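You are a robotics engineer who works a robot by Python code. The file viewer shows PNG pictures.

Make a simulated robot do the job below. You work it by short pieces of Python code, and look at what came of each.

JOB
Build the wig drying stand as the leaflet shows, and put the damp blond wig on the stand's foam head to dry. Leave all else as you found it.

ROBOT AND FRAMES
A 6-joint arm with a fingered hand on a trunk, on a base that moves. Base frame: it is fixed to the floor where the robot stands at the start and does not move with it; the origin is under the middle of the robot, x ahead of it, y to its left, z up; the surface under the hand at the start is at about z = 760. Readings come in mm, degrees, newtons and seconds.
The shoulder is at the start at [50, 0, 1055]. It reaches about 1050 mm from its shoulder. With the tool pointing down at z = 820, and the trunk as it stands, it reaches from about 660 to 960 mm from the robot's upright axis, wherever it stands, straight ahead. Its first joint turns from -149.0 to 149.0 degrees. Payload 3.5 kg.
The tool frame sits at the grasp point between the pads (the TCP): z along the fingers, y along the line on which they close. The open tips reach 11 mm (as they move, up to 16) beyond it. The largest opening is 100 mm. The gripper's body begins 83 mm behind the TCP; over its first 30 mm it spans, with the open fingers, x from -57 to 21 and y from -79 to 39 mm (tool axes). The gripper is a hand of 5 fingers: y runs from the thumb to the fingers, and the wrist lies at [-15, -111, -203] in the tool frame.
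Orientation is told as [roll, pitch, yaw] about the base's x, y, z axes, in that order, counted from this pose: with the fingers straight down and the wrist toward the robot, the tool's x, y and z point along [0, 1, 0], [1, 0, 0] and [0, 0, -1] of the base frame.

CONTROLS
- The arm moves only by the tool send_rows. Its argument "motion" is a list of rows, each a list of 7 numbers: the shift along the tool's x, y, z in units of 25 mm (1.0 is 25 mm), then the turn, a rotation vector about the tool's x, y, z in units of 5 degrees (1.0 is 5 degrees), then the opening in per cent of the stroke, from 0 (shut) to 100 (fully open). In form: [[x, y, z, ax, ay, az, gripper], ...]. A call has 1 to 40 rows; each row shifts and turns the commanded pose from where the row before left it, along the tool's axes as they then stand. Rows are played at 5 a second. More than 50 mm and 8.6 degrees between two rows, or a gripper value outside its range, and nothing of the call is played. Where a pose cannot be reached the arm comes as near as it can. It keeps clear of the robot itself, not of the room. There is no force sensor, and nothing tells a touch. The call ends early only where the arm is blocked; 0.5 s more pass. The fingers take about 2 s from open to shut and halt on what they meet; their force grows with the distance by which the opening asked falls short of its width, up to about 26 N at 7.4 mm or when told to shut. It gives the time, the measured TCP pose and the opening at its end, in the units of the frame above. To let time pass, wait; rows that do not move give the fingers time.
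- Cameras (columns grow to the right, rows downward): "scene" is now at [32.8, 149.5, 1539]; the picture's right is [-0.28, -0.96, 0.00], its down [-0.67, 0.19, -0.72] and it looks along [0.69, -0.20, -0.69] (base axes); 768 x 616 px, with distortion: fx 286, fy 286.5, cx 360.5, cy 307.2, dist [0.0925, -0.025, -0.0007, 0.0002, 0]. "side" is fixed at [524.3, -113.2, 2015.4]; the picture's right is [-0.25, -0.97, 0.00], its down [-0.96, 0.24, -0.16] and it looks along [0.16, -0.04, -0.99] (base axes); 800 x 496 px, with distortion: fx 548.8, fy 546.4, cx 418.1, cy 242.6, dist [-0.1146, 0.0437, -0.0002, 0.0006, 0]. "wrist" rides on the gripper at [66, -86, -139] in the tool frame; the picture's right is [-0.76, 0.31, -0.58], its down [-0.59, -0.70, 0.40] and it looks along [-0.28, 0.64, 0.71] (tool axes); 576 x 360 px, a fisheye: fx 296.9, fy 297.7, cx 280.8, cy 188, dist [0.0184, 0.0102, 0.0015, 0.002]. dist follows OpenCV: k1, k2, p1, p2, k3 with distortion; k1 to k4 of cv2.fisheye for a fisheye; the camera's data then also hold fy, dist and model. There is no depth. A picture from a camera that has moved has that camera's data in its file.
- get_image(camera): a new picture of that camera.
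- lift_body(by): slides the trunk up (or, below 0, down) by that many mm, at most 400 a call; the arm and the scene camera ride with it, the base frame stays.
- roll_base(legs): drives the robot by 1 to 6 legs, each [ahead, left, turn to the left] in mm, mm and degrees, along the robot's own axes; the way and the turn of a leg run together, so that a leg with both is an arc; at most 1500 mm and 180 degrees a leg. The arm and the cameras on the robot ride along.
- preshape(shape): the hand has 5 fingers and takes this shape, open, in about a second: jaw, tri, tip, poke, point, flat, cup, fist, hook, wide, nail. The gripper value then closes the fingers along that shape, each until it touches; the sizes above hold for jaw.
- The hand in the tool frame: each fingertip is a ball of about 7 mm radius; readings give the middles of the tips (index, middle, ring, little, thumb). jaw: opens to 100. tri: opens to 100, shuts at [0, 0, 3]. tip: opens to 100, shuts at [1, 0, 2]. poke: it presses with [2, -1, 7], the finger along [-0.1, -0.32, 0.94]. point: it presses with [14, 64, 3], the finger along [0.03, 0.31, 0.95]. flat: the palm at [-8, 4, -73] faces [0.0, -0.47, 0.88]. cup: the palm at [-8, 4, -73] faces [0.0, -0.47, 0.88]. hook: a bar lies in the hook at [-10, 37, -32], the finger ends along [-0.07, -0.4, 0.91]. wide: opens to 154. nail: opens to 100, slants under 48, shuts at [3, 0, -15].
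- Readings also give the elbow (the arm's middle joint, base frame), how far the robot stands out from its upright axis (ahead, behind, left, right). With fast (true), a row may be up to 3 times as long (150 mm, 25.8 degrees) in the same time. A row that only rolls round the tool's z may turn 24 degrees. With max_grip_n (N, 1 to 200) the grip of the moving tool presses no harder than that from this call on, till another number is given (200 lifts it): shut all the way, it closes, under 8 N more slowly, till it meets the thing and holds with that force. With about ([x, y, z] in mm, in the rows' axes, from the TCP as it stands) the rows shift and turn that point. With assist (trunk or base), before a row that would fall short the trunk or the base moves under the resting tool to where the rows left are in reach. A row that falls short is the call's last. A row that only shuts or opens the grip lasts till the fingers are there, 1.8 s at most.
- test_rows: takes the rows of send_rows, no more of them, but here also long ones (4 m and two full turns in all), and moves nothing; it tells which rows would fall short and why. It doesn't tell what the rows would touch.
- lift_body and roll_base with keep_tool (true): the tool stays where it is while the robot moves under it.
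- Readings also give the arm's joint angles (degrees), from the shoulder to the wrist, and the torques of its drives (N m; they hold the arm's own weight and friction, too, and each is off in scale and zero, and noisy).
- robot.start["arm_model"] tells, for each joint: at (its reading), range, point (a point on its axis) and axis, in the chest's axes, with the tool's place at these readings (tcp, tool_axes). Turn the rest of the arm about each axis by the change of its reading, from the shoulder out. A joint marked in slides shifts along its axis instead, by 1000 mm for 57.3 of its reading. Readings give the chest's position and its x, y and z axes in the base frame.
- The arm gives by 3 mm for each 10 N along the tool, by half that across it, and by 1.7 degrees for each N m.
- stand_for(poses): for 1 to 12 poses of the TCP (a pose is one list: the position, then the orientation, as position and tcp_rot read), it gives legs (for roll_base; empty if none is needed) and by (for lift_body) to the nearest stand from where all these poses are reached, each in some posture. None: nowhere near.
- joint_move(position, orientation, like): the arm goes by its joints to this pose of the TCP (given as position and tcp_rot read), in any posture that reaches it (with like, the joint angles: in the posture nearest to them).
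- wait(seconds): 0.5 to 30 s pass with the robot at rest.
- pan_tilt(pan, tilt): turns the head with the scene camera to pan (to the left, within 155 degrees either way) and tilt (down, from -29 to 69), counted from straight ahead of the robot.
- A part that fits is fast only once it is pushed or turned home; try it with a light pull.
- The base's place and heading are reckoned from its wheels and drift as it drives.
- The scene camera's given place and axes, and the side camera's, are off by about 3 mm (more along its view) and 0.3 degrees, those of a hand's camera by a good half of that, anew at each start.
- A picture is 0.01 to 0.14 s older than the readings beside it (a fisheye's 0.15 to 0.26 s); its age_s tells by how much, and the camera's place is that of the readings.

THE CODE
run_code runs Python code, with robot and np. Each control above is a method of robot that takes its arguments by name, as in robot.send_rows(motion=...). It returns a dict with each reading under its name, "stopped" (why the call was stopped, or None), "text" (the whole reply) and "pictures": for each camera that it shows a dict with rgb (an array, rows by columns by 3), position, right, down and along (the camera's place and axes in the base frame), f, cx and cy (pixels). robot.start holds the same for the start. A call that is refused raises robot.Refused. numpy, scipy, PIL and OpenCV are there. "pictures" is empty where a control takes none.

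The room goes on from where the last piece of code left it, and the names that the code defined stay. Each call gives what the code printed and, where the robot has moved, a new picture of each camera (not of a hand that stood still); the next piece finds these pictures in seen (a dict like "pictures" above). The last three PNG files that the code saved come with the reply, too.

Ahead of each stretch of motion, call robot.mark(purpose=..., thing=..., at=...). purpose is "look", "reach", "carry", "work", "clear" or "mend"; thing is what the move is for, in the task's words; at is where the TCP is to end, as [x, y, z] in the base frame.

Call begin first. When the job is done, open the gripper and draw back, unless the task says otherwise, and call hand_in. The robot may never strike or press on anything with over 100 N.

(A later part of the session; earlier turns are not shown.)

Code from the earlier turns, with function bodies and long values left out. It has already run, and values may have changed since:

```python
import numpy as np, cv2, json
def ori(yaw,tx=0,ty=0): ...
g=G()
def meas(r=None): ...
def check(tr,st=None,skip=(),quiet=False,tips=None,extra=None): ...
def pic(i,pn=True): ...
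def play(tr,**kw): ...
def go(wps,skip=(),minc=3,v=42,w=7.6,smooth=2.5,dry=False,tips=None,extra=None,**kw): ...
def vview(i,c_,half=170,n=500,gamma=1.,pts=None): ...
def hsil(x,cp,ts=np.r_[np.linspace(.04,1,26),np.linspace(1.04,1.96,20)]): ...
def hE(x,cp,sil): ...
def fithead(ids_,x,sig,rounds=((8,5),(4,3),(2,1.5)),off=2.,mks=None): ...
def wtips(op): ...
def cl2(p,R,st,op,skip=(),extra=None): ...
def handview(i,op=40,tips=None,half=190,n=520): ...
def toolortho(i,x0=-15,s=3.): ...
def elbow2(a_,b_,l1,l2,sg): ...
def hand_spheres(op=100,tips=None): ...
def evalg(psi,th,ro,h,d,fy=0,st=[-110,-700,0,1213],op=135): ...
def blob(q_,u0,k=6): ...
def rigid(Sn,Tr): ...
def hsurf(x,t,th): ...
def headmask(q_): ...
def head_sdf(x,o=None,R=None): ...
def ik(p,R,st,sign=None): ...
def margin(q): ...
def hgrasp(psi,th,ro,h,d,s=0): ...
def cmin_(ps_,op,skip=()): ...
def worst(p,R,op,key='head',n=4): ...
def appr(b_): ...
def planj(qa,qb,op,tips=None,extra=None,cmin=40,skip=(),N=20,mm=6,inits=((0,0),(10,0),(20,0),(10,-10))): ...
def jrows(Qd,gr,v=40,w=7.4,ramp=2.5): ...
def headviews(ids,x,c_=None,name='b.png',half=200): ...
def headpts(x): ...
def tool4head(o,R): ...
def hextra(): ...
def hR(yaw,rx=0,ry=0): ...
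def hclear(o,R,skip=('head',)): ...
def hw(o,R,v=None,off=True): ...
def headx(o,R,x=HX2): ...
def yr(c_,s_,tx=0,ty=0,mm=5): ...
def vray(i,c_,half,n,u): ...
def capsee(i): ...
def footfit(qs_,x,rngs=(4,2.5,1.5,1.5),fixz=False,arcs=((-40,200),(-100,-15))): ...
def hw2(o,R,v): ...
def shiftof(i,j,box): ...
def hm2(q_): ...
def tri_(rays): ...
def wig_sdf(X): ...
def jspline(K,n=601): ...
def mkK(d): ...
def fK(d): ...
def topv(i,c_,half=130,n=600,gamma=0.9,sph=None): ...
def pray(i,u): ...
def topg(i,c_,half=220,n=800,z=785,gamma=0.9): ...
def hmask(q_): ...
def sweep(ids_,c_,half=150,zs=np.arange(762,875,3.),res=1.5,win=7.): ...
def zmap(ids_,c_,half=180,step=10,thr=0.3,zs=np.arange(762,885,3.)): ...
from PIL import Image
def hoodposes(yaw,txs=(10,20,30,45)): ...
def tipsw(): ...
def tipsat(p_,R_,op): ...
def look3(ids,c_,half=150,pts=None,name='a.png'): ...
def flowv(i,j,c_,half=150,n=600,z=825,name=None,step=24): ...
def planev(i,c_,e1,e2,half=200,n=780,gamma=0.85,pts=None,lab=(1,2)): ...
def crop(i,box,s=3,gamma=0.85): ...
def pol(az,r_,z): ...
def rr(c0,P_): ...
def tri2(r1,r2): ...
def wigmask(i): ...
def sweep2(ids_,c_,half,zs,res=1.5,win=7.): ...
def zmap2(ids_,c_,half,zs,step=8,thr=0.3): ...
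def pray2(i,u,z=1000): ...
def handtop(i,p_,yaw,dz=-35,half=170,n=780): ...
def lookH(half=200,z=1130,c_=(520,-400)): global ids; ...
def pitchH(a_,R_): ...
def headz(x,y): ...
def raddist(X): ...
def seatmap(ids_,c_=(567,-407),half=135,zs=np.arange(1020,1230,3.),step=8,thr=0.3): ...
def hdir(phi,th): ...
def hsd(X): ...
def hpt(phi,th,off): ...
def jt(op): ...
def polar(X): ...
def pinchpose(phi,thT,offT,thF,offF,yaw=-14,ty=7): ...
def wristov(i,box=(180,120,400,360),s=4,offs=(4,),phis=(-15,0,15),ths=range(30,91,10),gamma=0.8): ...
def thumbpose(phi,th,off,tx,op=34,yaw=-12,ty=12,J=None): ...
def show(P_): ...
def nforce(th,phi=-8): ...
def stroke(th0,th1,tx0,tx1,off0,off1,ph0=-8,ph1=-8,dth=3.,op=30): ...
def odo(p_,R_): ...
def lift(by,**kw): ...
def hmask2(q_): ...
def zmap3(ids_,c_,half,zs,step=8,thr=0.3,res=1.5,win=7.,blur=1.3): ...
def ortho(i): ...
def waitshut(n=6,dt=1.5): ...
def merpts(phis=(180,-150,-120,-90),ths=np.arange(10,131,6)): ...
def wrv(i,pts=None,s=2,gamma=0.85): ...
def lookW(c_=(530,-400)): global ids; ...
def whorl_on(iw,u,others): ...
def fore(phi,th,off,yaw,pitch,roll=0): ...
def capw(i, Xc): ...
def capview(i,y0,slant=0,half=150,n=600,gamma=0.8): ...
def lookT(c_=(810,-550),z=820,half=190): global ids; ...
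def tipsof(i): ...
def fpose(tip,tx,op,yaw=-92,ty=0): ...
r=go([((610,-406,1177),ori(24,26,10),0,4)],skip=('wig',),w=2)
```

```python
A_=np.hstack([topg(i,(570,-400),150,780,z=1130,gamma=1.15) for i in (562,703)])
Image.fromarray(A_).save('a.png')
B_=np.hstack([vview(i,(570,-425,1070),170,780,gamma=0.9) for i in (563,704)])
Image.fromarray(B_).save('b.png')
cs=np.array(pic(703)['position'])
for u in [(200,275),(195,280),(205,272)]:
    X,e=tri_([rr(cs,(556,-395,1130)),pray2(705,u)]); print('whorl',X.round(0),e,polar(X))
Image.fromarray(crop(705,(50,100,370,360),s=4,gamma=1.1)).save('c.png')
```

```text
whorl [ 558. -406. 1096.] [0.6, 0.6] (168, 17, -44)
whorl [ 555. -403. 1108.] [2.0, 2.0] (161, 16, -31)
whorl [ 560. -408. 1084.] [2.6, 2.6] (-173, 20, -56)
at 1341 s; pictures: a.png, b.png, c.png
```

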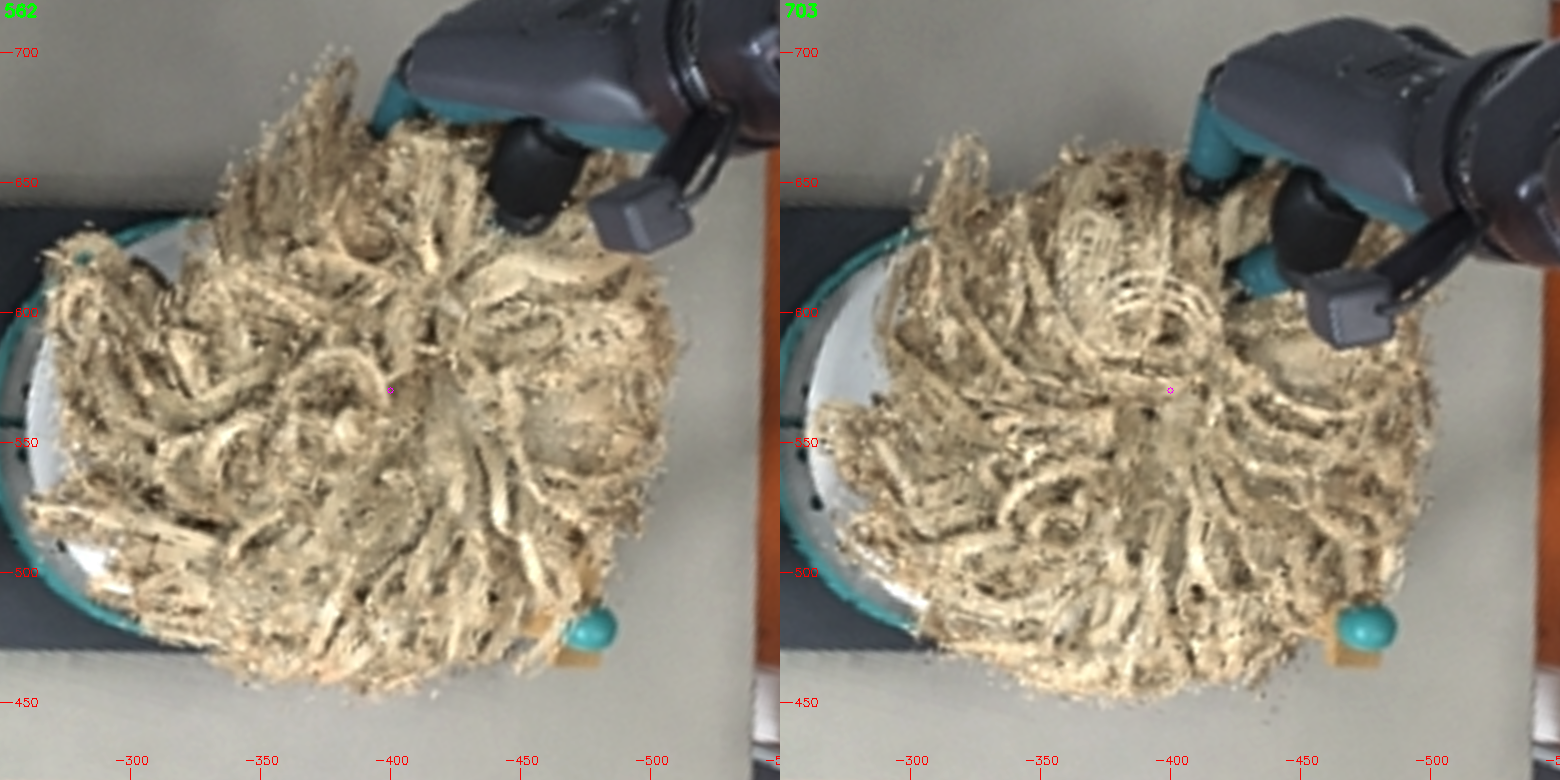

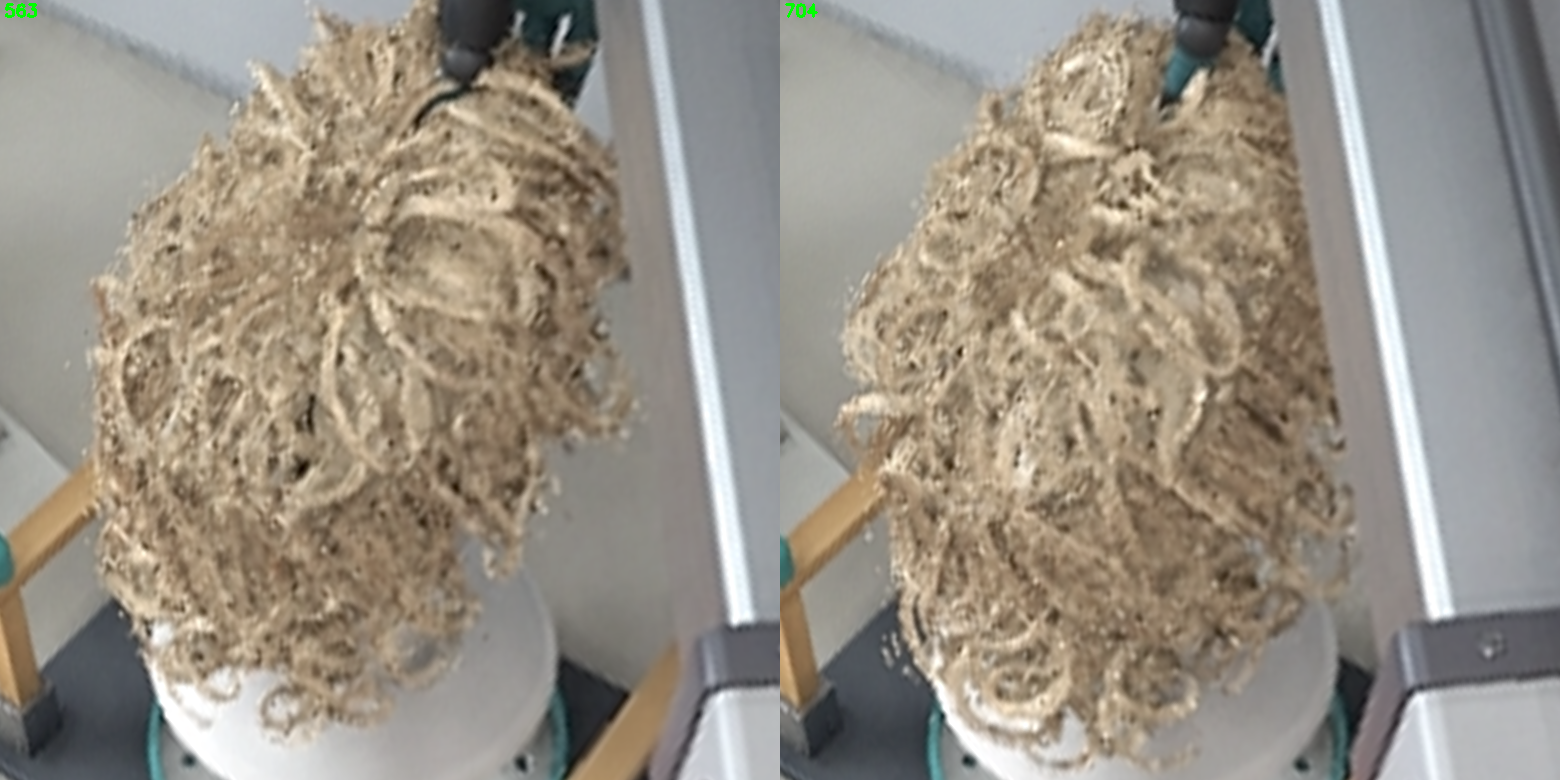

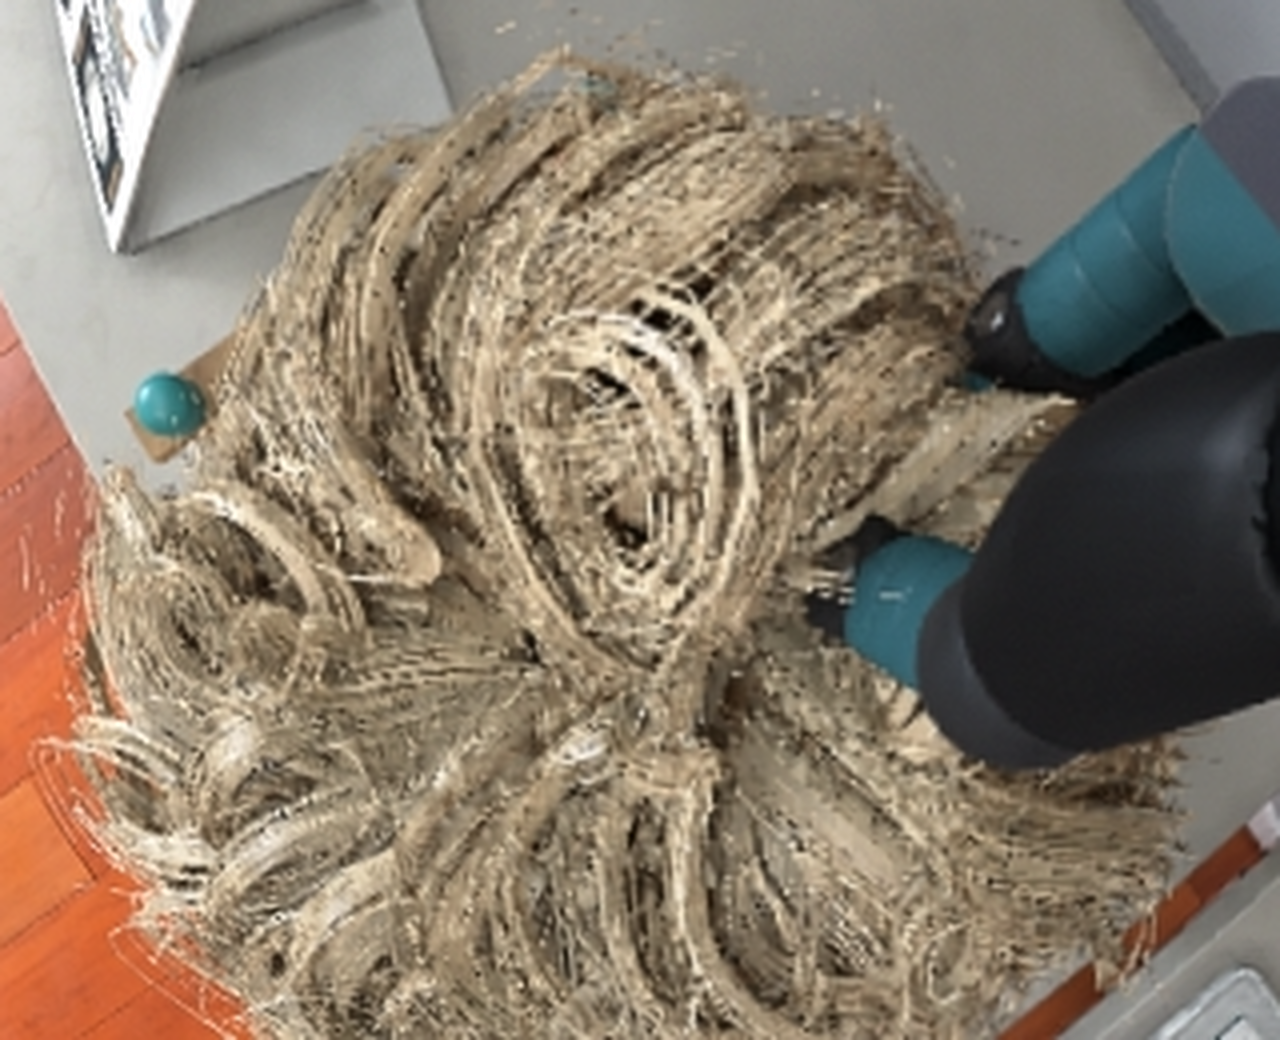

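```python
X,e=tri_([rr(cs,(561,-392,1130)),pray2(705,(183,264))]); print('whorl',X.round(0),e,polar(X))
p1=hpt(-22,33,58); print(p1)
r=go([(p1,ori(12,30,10),0,4)],skip=('wig',),w=2); print(r['fingertips'])
lookW((580,-405))
```

```text
whorl [ 560. -386. 1150.] [0.7, 0.7] (110, 15, 12)
[ 637.13 -435.63 1178.64]
rows 14 margin 19.6 jump 1 qmin [-40. 106.   0.  14.   4. -95.  23.] qmax [-37. 106.   0.  14.   4. -92.  32.] {'head': 30}
t 1343.6 at [ 641.  -436.3 1178.5] err [ 3.8 -0.6 -0.1] rerr [-0.3   0.14  0.15] w 0.0 F [-0.9  0.2 -1.5] t6 0.05
[[7.8, 13.7, 3.7], [-9.0, 2.4, 2.4], [-26.2, 1.0, 0.8], [-41.7, 2.6, -12.8], [8.2, -3.2, 1.9]]
pics {'side': 706, 'scene': 707, 'wrist': 708}
[[650.0, -426.0, 1170.0], [643.0, -445.0, 1174.0], [645.0, -462.0, 1174.0], [655.0, -478.0, 1182.0], [636.0, -429.0, 1180.0]]
at 1345 s; pictures: scene, wrist, side, a.png, b.png
```

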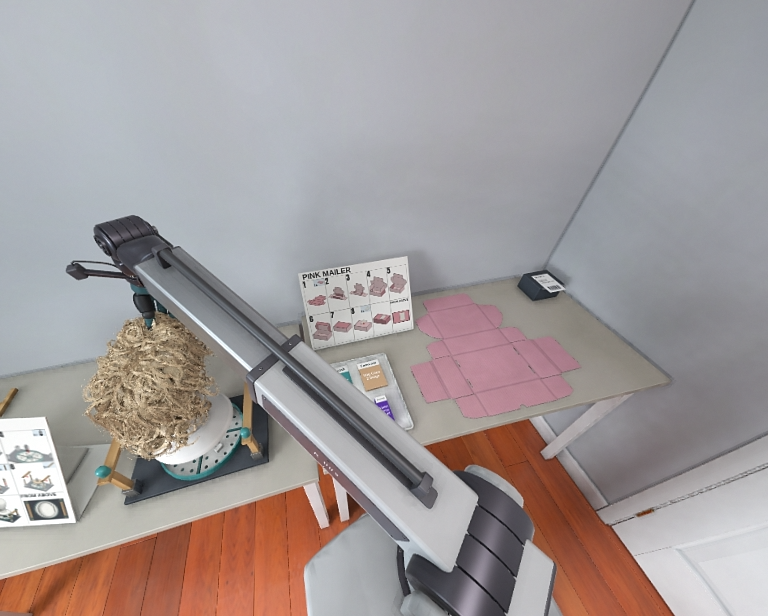

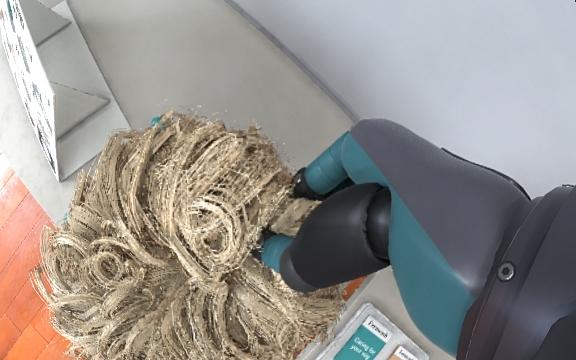

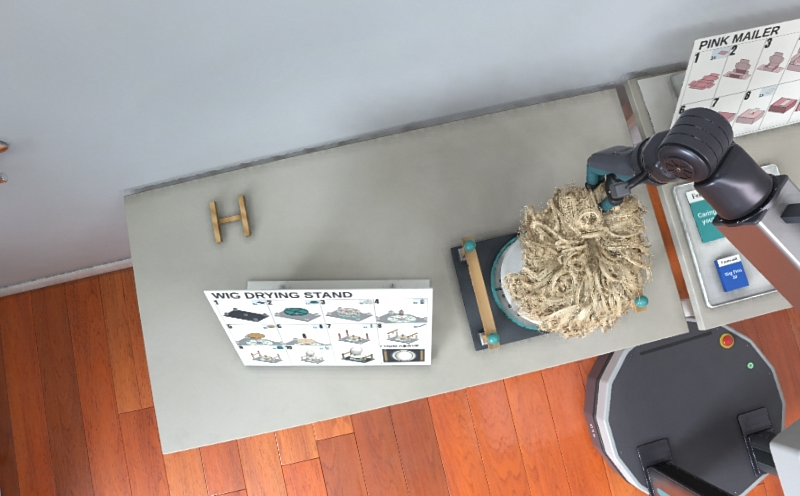

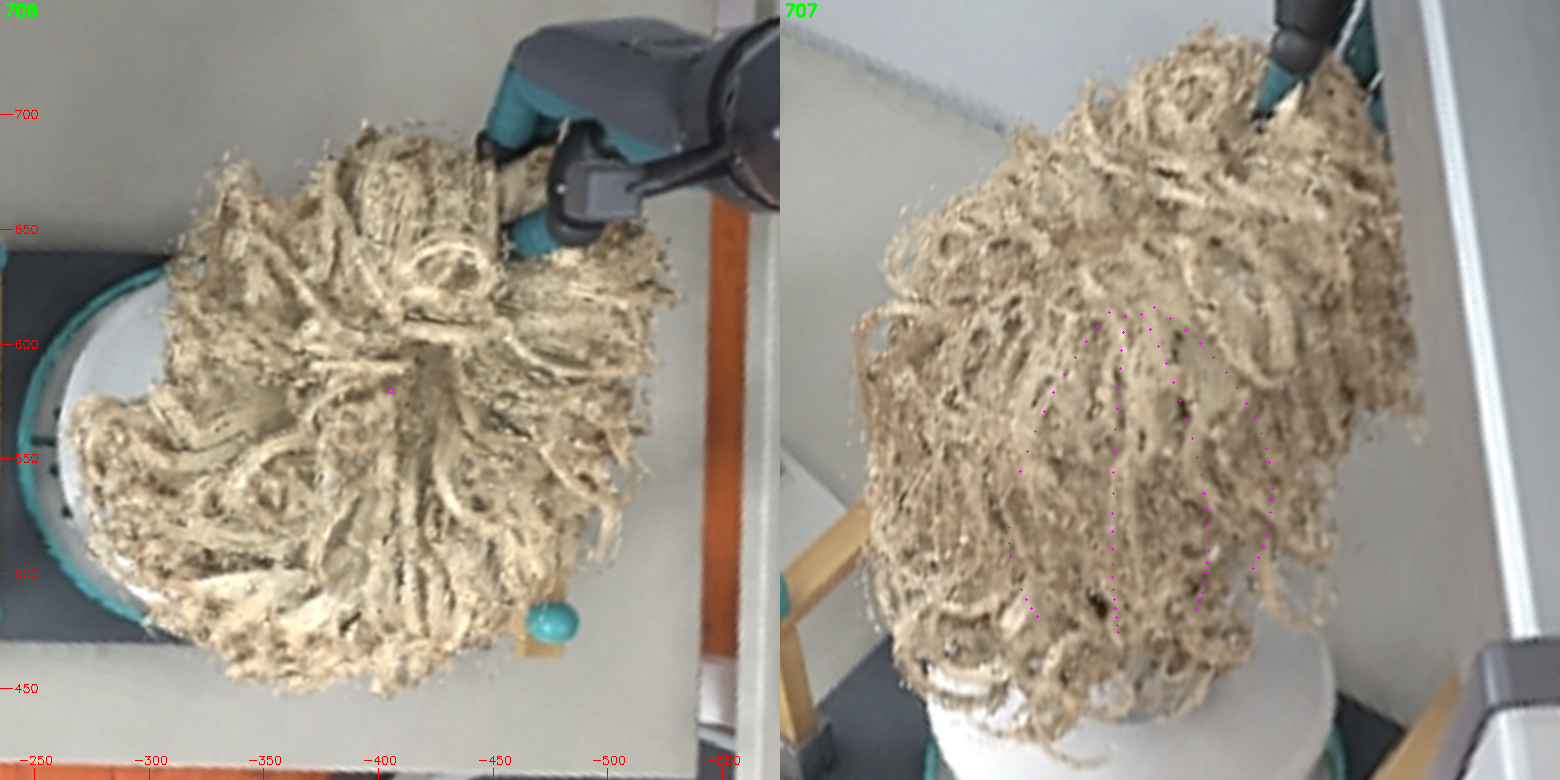

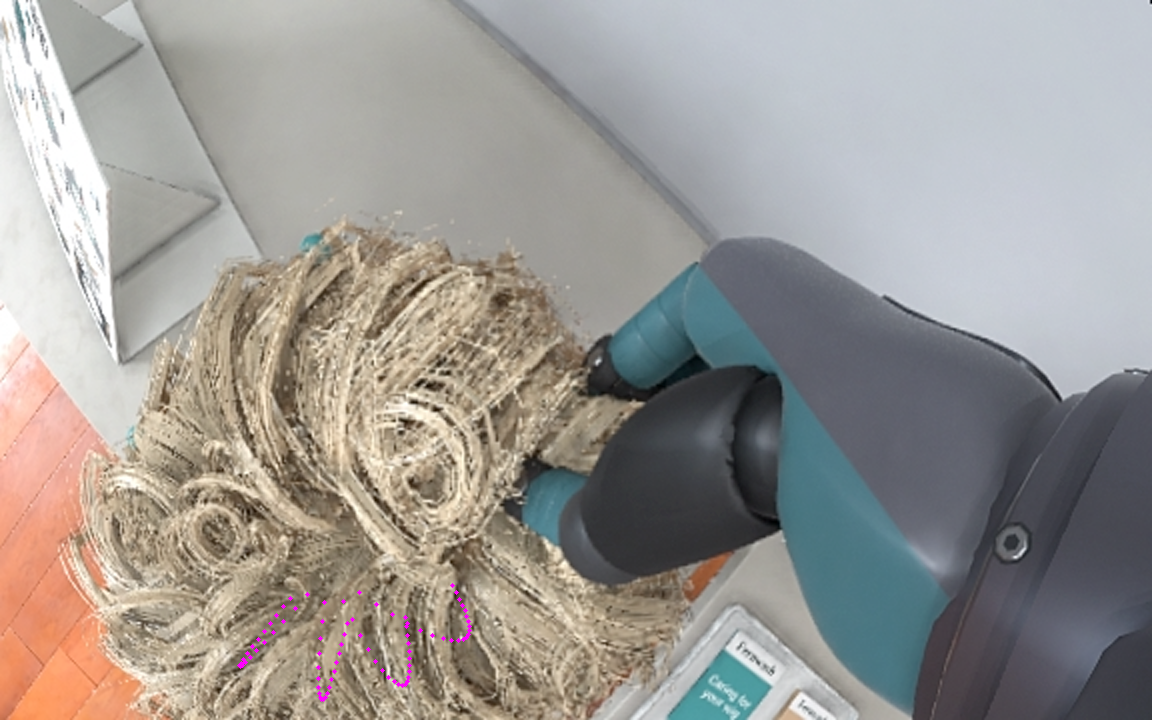

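```python
r=go([(np.array([648,-450,1181.]),ori(8,24,10),0,3)],skip=('wig',),w=1.5); print(r['fingertips'])
lookW((590,-410))
print(polar(meas()[0]))
```

```text
rows 10 margin 19.8 jump 1 qmin [-37. 106.   0.  13.   0. -95.  32.] qmax [-36. 106.   0.  14.   4. -91.  34.] {'head': 49}
t 1347.0 at [ 650.6 -451.1 1181.9] err [ 2.6 -1.1  0.9] rerr [-0.22  0.27  0.18] w 0.0 F [-0.7  0.3 -1.6] t6 0.09
[[7.8, 13.7, 3.7], [-9.5, 3.2, 4.1], [-26.2, 1.0, 0.8], [-41.7, 2.6, -12.8], [8.2, -3.2, 1.9]]
pics {'side': 709, 'scene': 710, 'wrist': 711}
[[661.0, -441.0, 1174.0], [652.0, -460.0, 1175.0], [653.0, -477.0, 1177.0], [661.0, -493.0, 1186.0], [646.0, -443.0, 1183.0]]
(-28, 38, 71)
at 1347 s; pictures: scene, wrist, side, a.png, b.png
```

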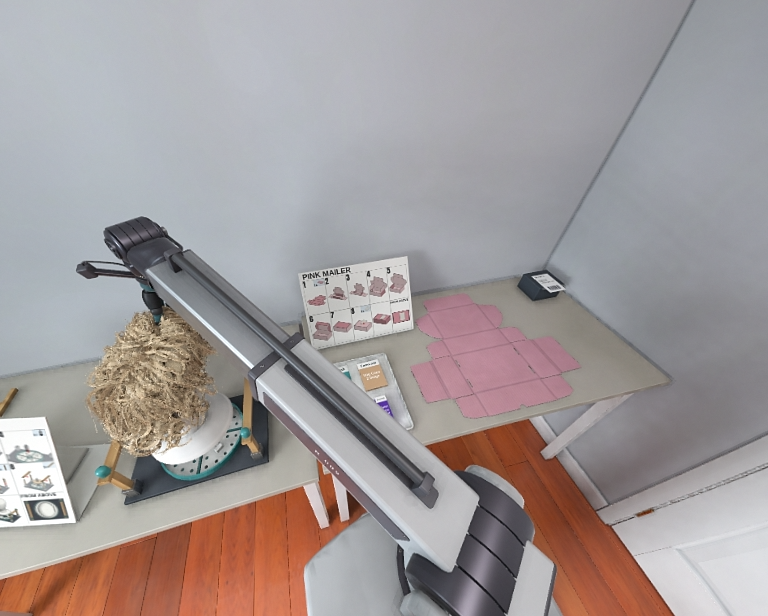

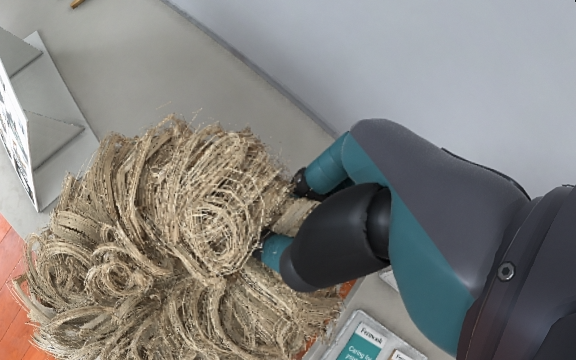

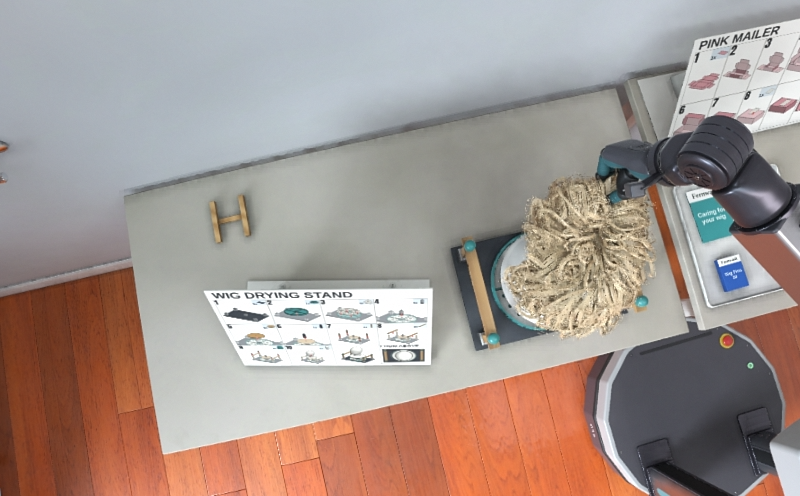

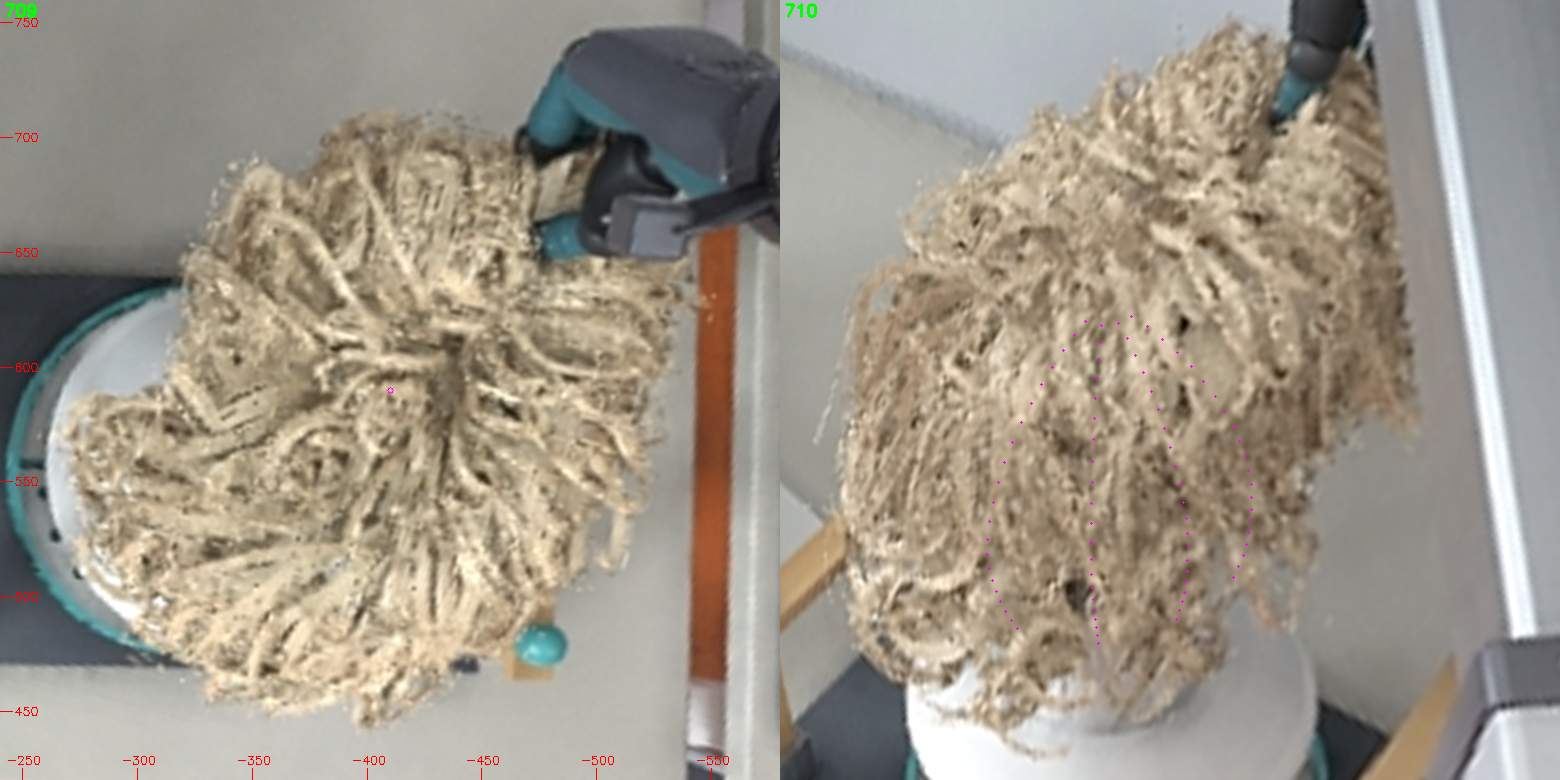

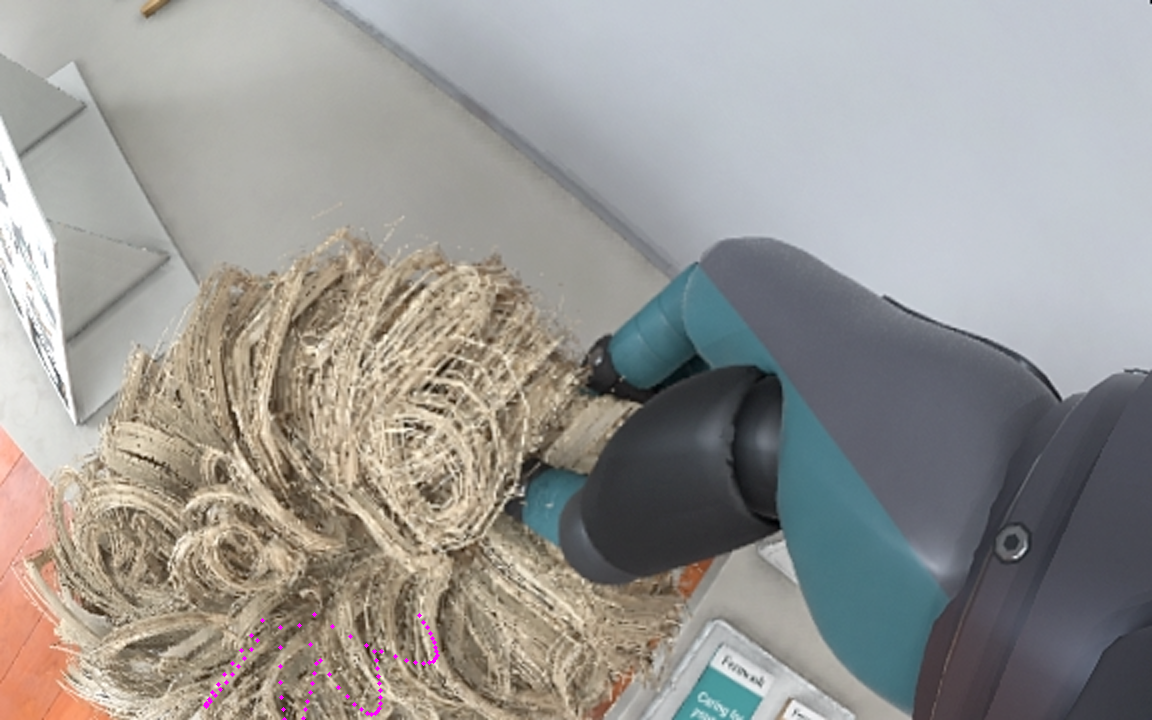

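```python
r=go([(np.array([630,-447,1175.]),ori(8,24,10),0,3),(np.array([613,-430,1168.]),ori(8,24,10),0,3)],skip=('wig',),w=1.5); print(r['fingertips'])
lookW((580,-405))
print(polar(meas()[0]))
```

```text
rows 19 margin 24.4 jump 0 qmin [-40. 105.   0.  12.  -0. -91.  34.] qmax [-36. 106.   0.  13.   0. -90.  37.] {'head': 27}
t 1351.3 at [ 616.2 -430.6 1167.2] err [ 3.2 -0.6 -0.8] rerr [-0.24  0.37  0.18] w 0.0 F [-0.6  0.  -1.5] t6 0.08
[[7.8, 13.7, 3.7], [-9.5, 3.2, 4.1], [-26.2, 1.0, 0.8], [-41.7, 2.6, -12.8], [8.2, -3.2, 1.9]]
pics {'side': 712, 'scene': 713, 'wrist': 714}
[[626.0, -421.0, 1159.0], [618.0, -439.0, 1161.0], [619.0, -456.0, 1162.0], [627.0, -473.0, 1171.0], [612.0, -423.0, 1168.0]]
(-25, 27, 38)
at 1352 s; pictures: scene, wrist, side, a.png, b.png
```

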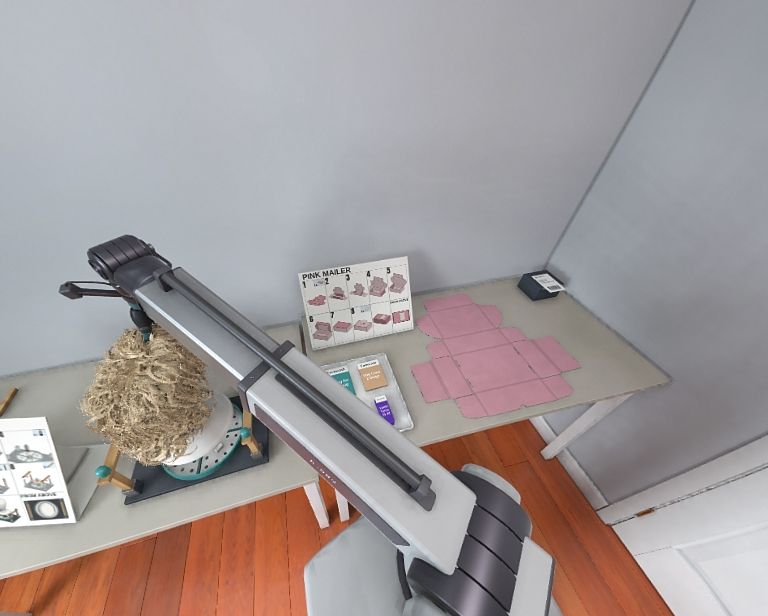

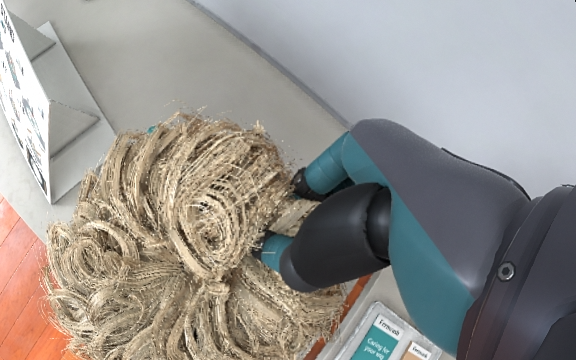

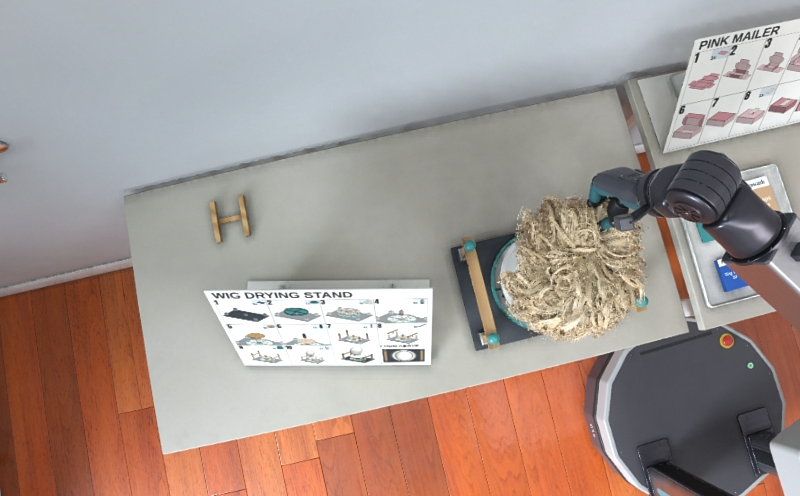

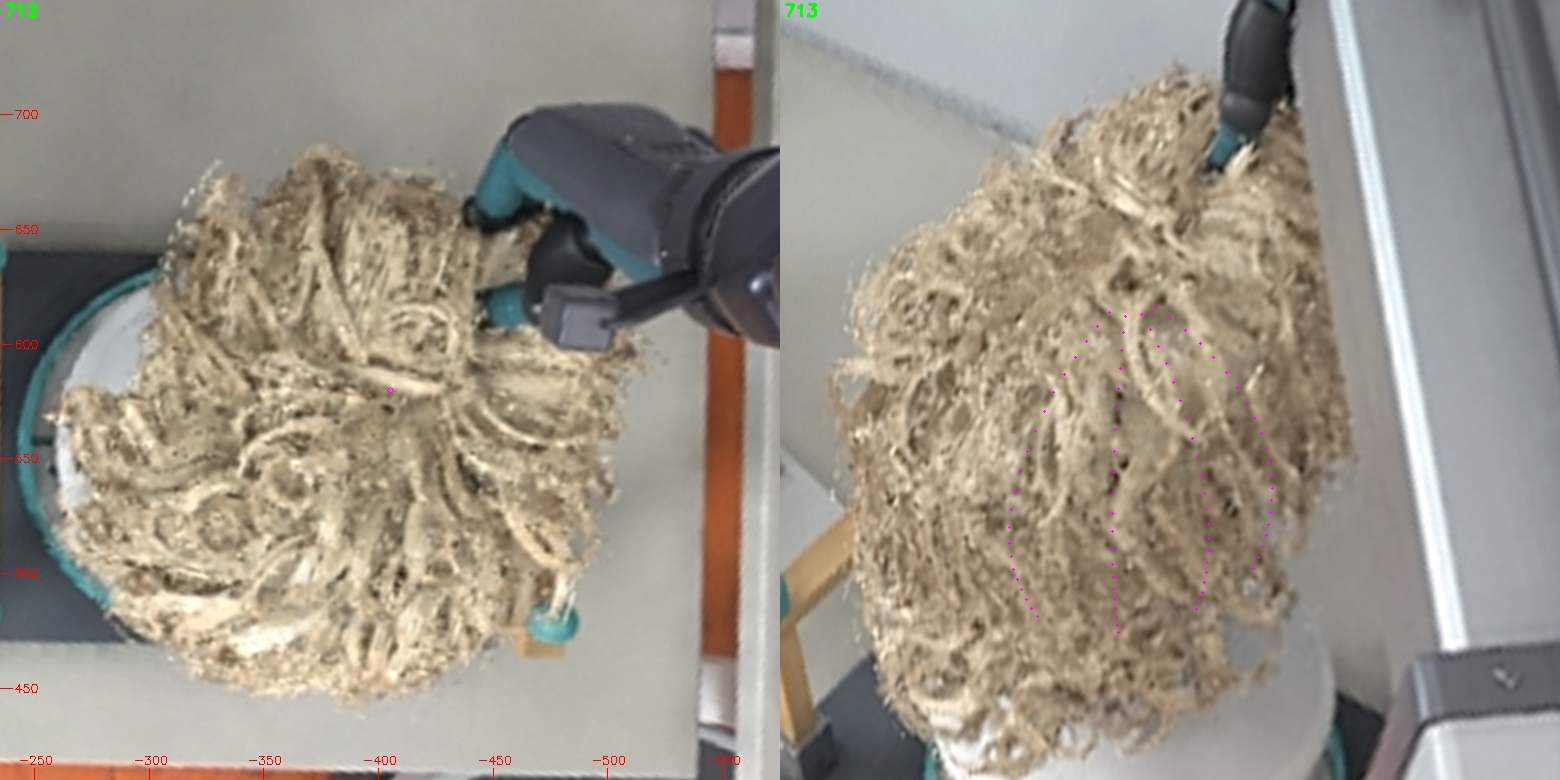

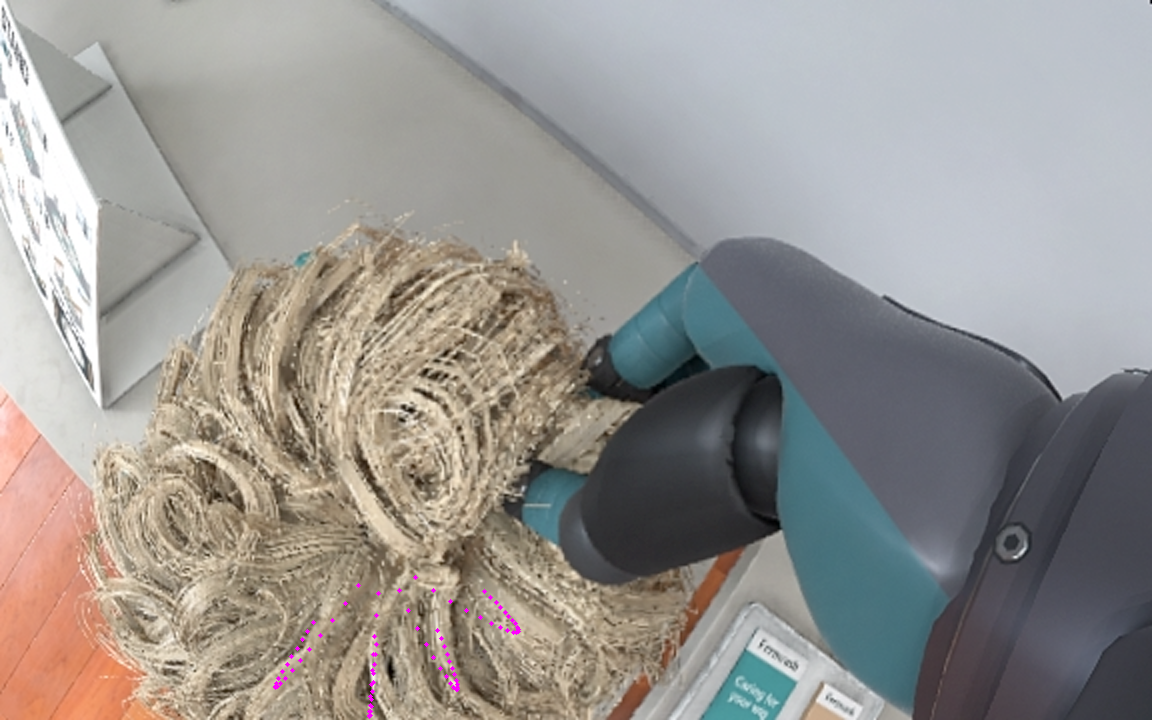

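```python
Jc=np.array(g.last['fingertips'])
print([polar(t_) for t_ in tipsw()])
p_,R_,_=thumbpose(-13,35,19,36,op=0,yaw=2,ty=10,J=Jc); print(p_.round(0),[polar(p_+R_@j) for j in Jc])
r=go([(p_,R_,0,3)],skip=('wig','head'),w=1.5); print(r['fingertips'])
lookW((580,-405)); print([polar(t_) for t_ in tipsw()])
```

```text
[(-13, 32, 34), (-32, 31, 35), (-44, 35, 43), (-48, 39, 61), (-19, 24, 36)]
[ 626. -429. 1143.] [(-10, 45, 16), (-27, 42, 18), (-39, 45, 26), (-44, 48, 45), (-13, 35, 19)]
rows 13 margin 18.3 jump 1 qmin [-40. 103.   0.  12.  -0. -97.  37.] qmax [-37. 105.   0.  14.   6. -90.  43.] {}
t 1354.9 at [ 630.  -429.6 1142.4] err [ 3.8 -1.  -0.6] rerr [-0.01  0.3   0.4 ] w 0.0 F [-0.6  0.2  0.3] t6 0.04
[[7.7, 13.2, 2.6], [-9.5, 3.2, 4.1], [-26.2, 1.0, 0.8], [-41.7, 2.6, -12.8], [7.4, -2.8, 3.0]]
pics {'side': 715, 'scene': 716, 'wrist': 717}
[[640.0, -421.0, 1134.0], [630.0, -438.0, 1136.0], [629.0, -455.0, 1138.0], [637.0, -473.0, 1145.0], [626.0, -422.0, 1143.0]]
[(-11, 46, 20), (-26, 44, 20), (-38, 46, 28), (-43, 49, 47), (-14, 37, 19)]
at 1355 s; pictures: scene, wrist, side, a.png, b.png
```

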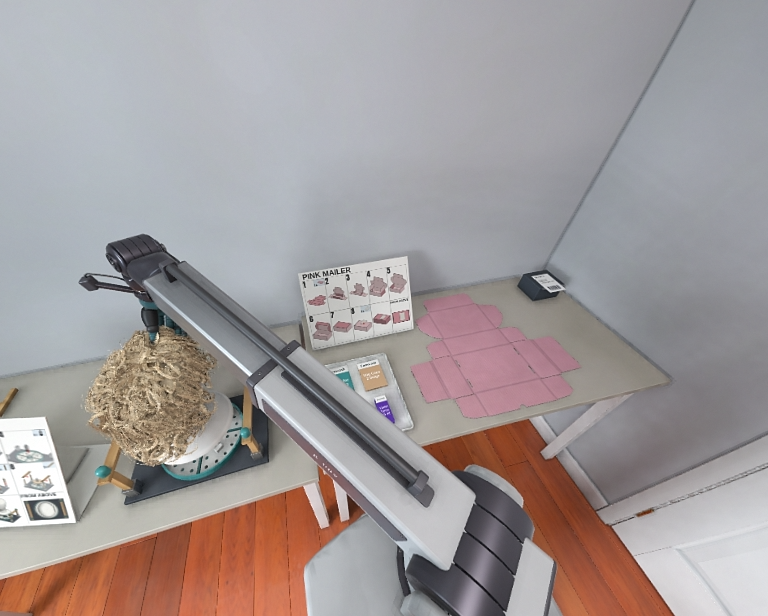

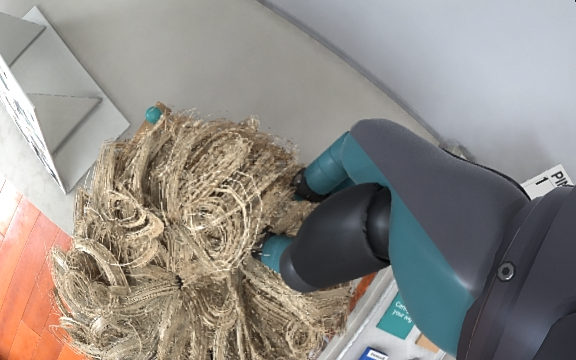

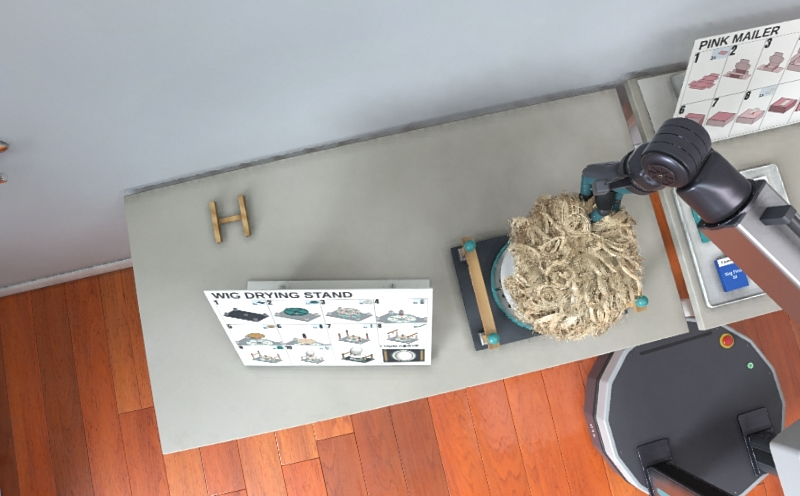

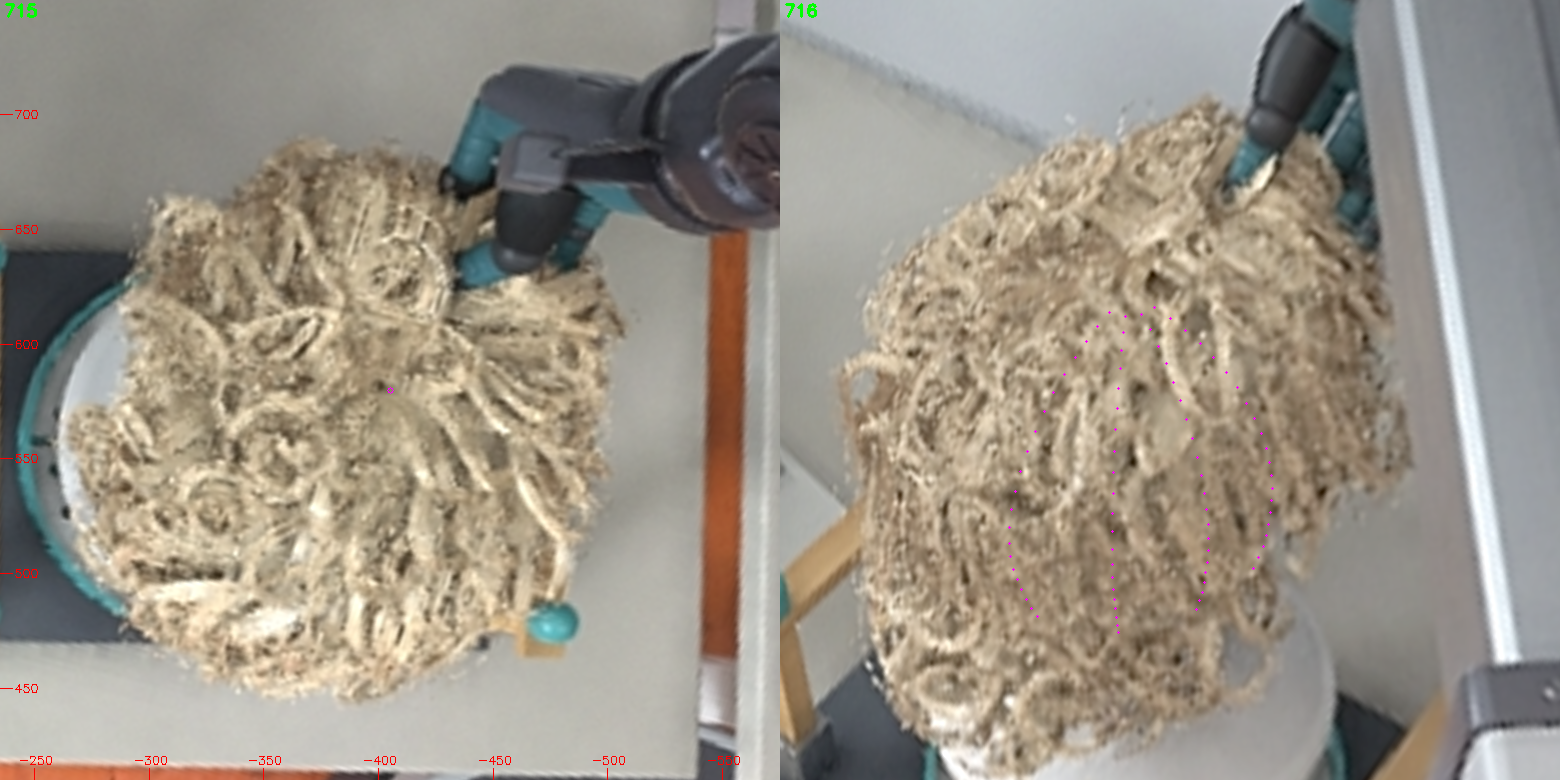

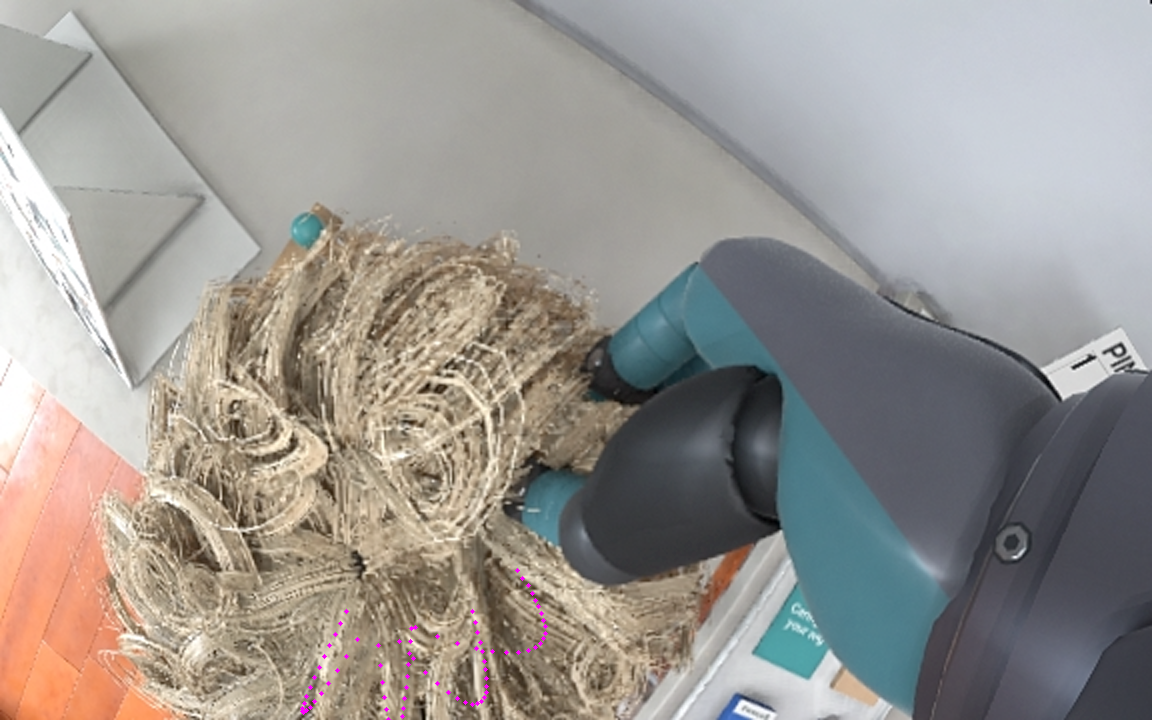

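```python
robot.mark(purpose='clear',thing='damp blond wig',at=[700,-440,1230])
Jc=np.array(g.last['fingertips']); tr=[]
for s in np.linspace(0,1,11)[1:]:
    op=40*s; J=jt(max(op,1.)); J=J+(Jc-jt(1.))*max(0,1-2.5*s)
    off=19-10*min(1,s*2.2)
    tr.append(thumbpose(-13,35,off,36,op=op,yaw=2,ty=10,J=J))
print([ [polar(p_+R_@j)[1:] for j in jt(max(gp*1.54,1))[[0,1,4]]] for p_,R_,gp in tr[::3]])
check(tr,skip=('wig','head'))
r=play(tr); print(r['fingertips'])
lookW((580,-405)); print([polar(t_) for t_ in tipsw()],nforce(35,-13))
```

```text
[[(43, 16), (46, 16), (34, 17)], [(53, 11), (55, 11), (35, 10)], [(60, 13), (62, 13), (35, 9)], [(66, 17), (68, 17), (35, 9)]]
rows 10 margin 18.5 jump 0 qmin [-37. 101.   0.  14.   6. -96.  42.] qmax [-37. 102.   0.  15.   6. -95.  43.] {}
t 1357.7 at [ 644.7 -419.8 1122.3] err [ 3.4 -1.  -0.7] rerr [-0.09  0.3   0.36] w 42.0 F [ 0.6 -0.2  1.5] t6 0.01
[[5.9, 27.4, 4.4], [-10.9, 27.4, 3.4], [-27.5, 27.2, 0.0], [-41.9, 28.9, -11.5], [0.0, -30.9, 3.2]]
pics {'side': 718, 'scene': 719, 'wrist': 720}
[[665.0, -412.0, 1103.0], [664.0, -429.0, 1102.0], [665.0, -446.0, 1102.0], [672.0, -462.0, 1109.0], [618.0, -420.0, 1138.0]]
[(-3, 67, 19), (-13, 69, 21), (-22, 69, 28), (-28, 69, 43), (-14, 35, 11)] (1.4, -0.0)
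at 1358 s; pictures: scene, wrist, side, a.png, b.png
```

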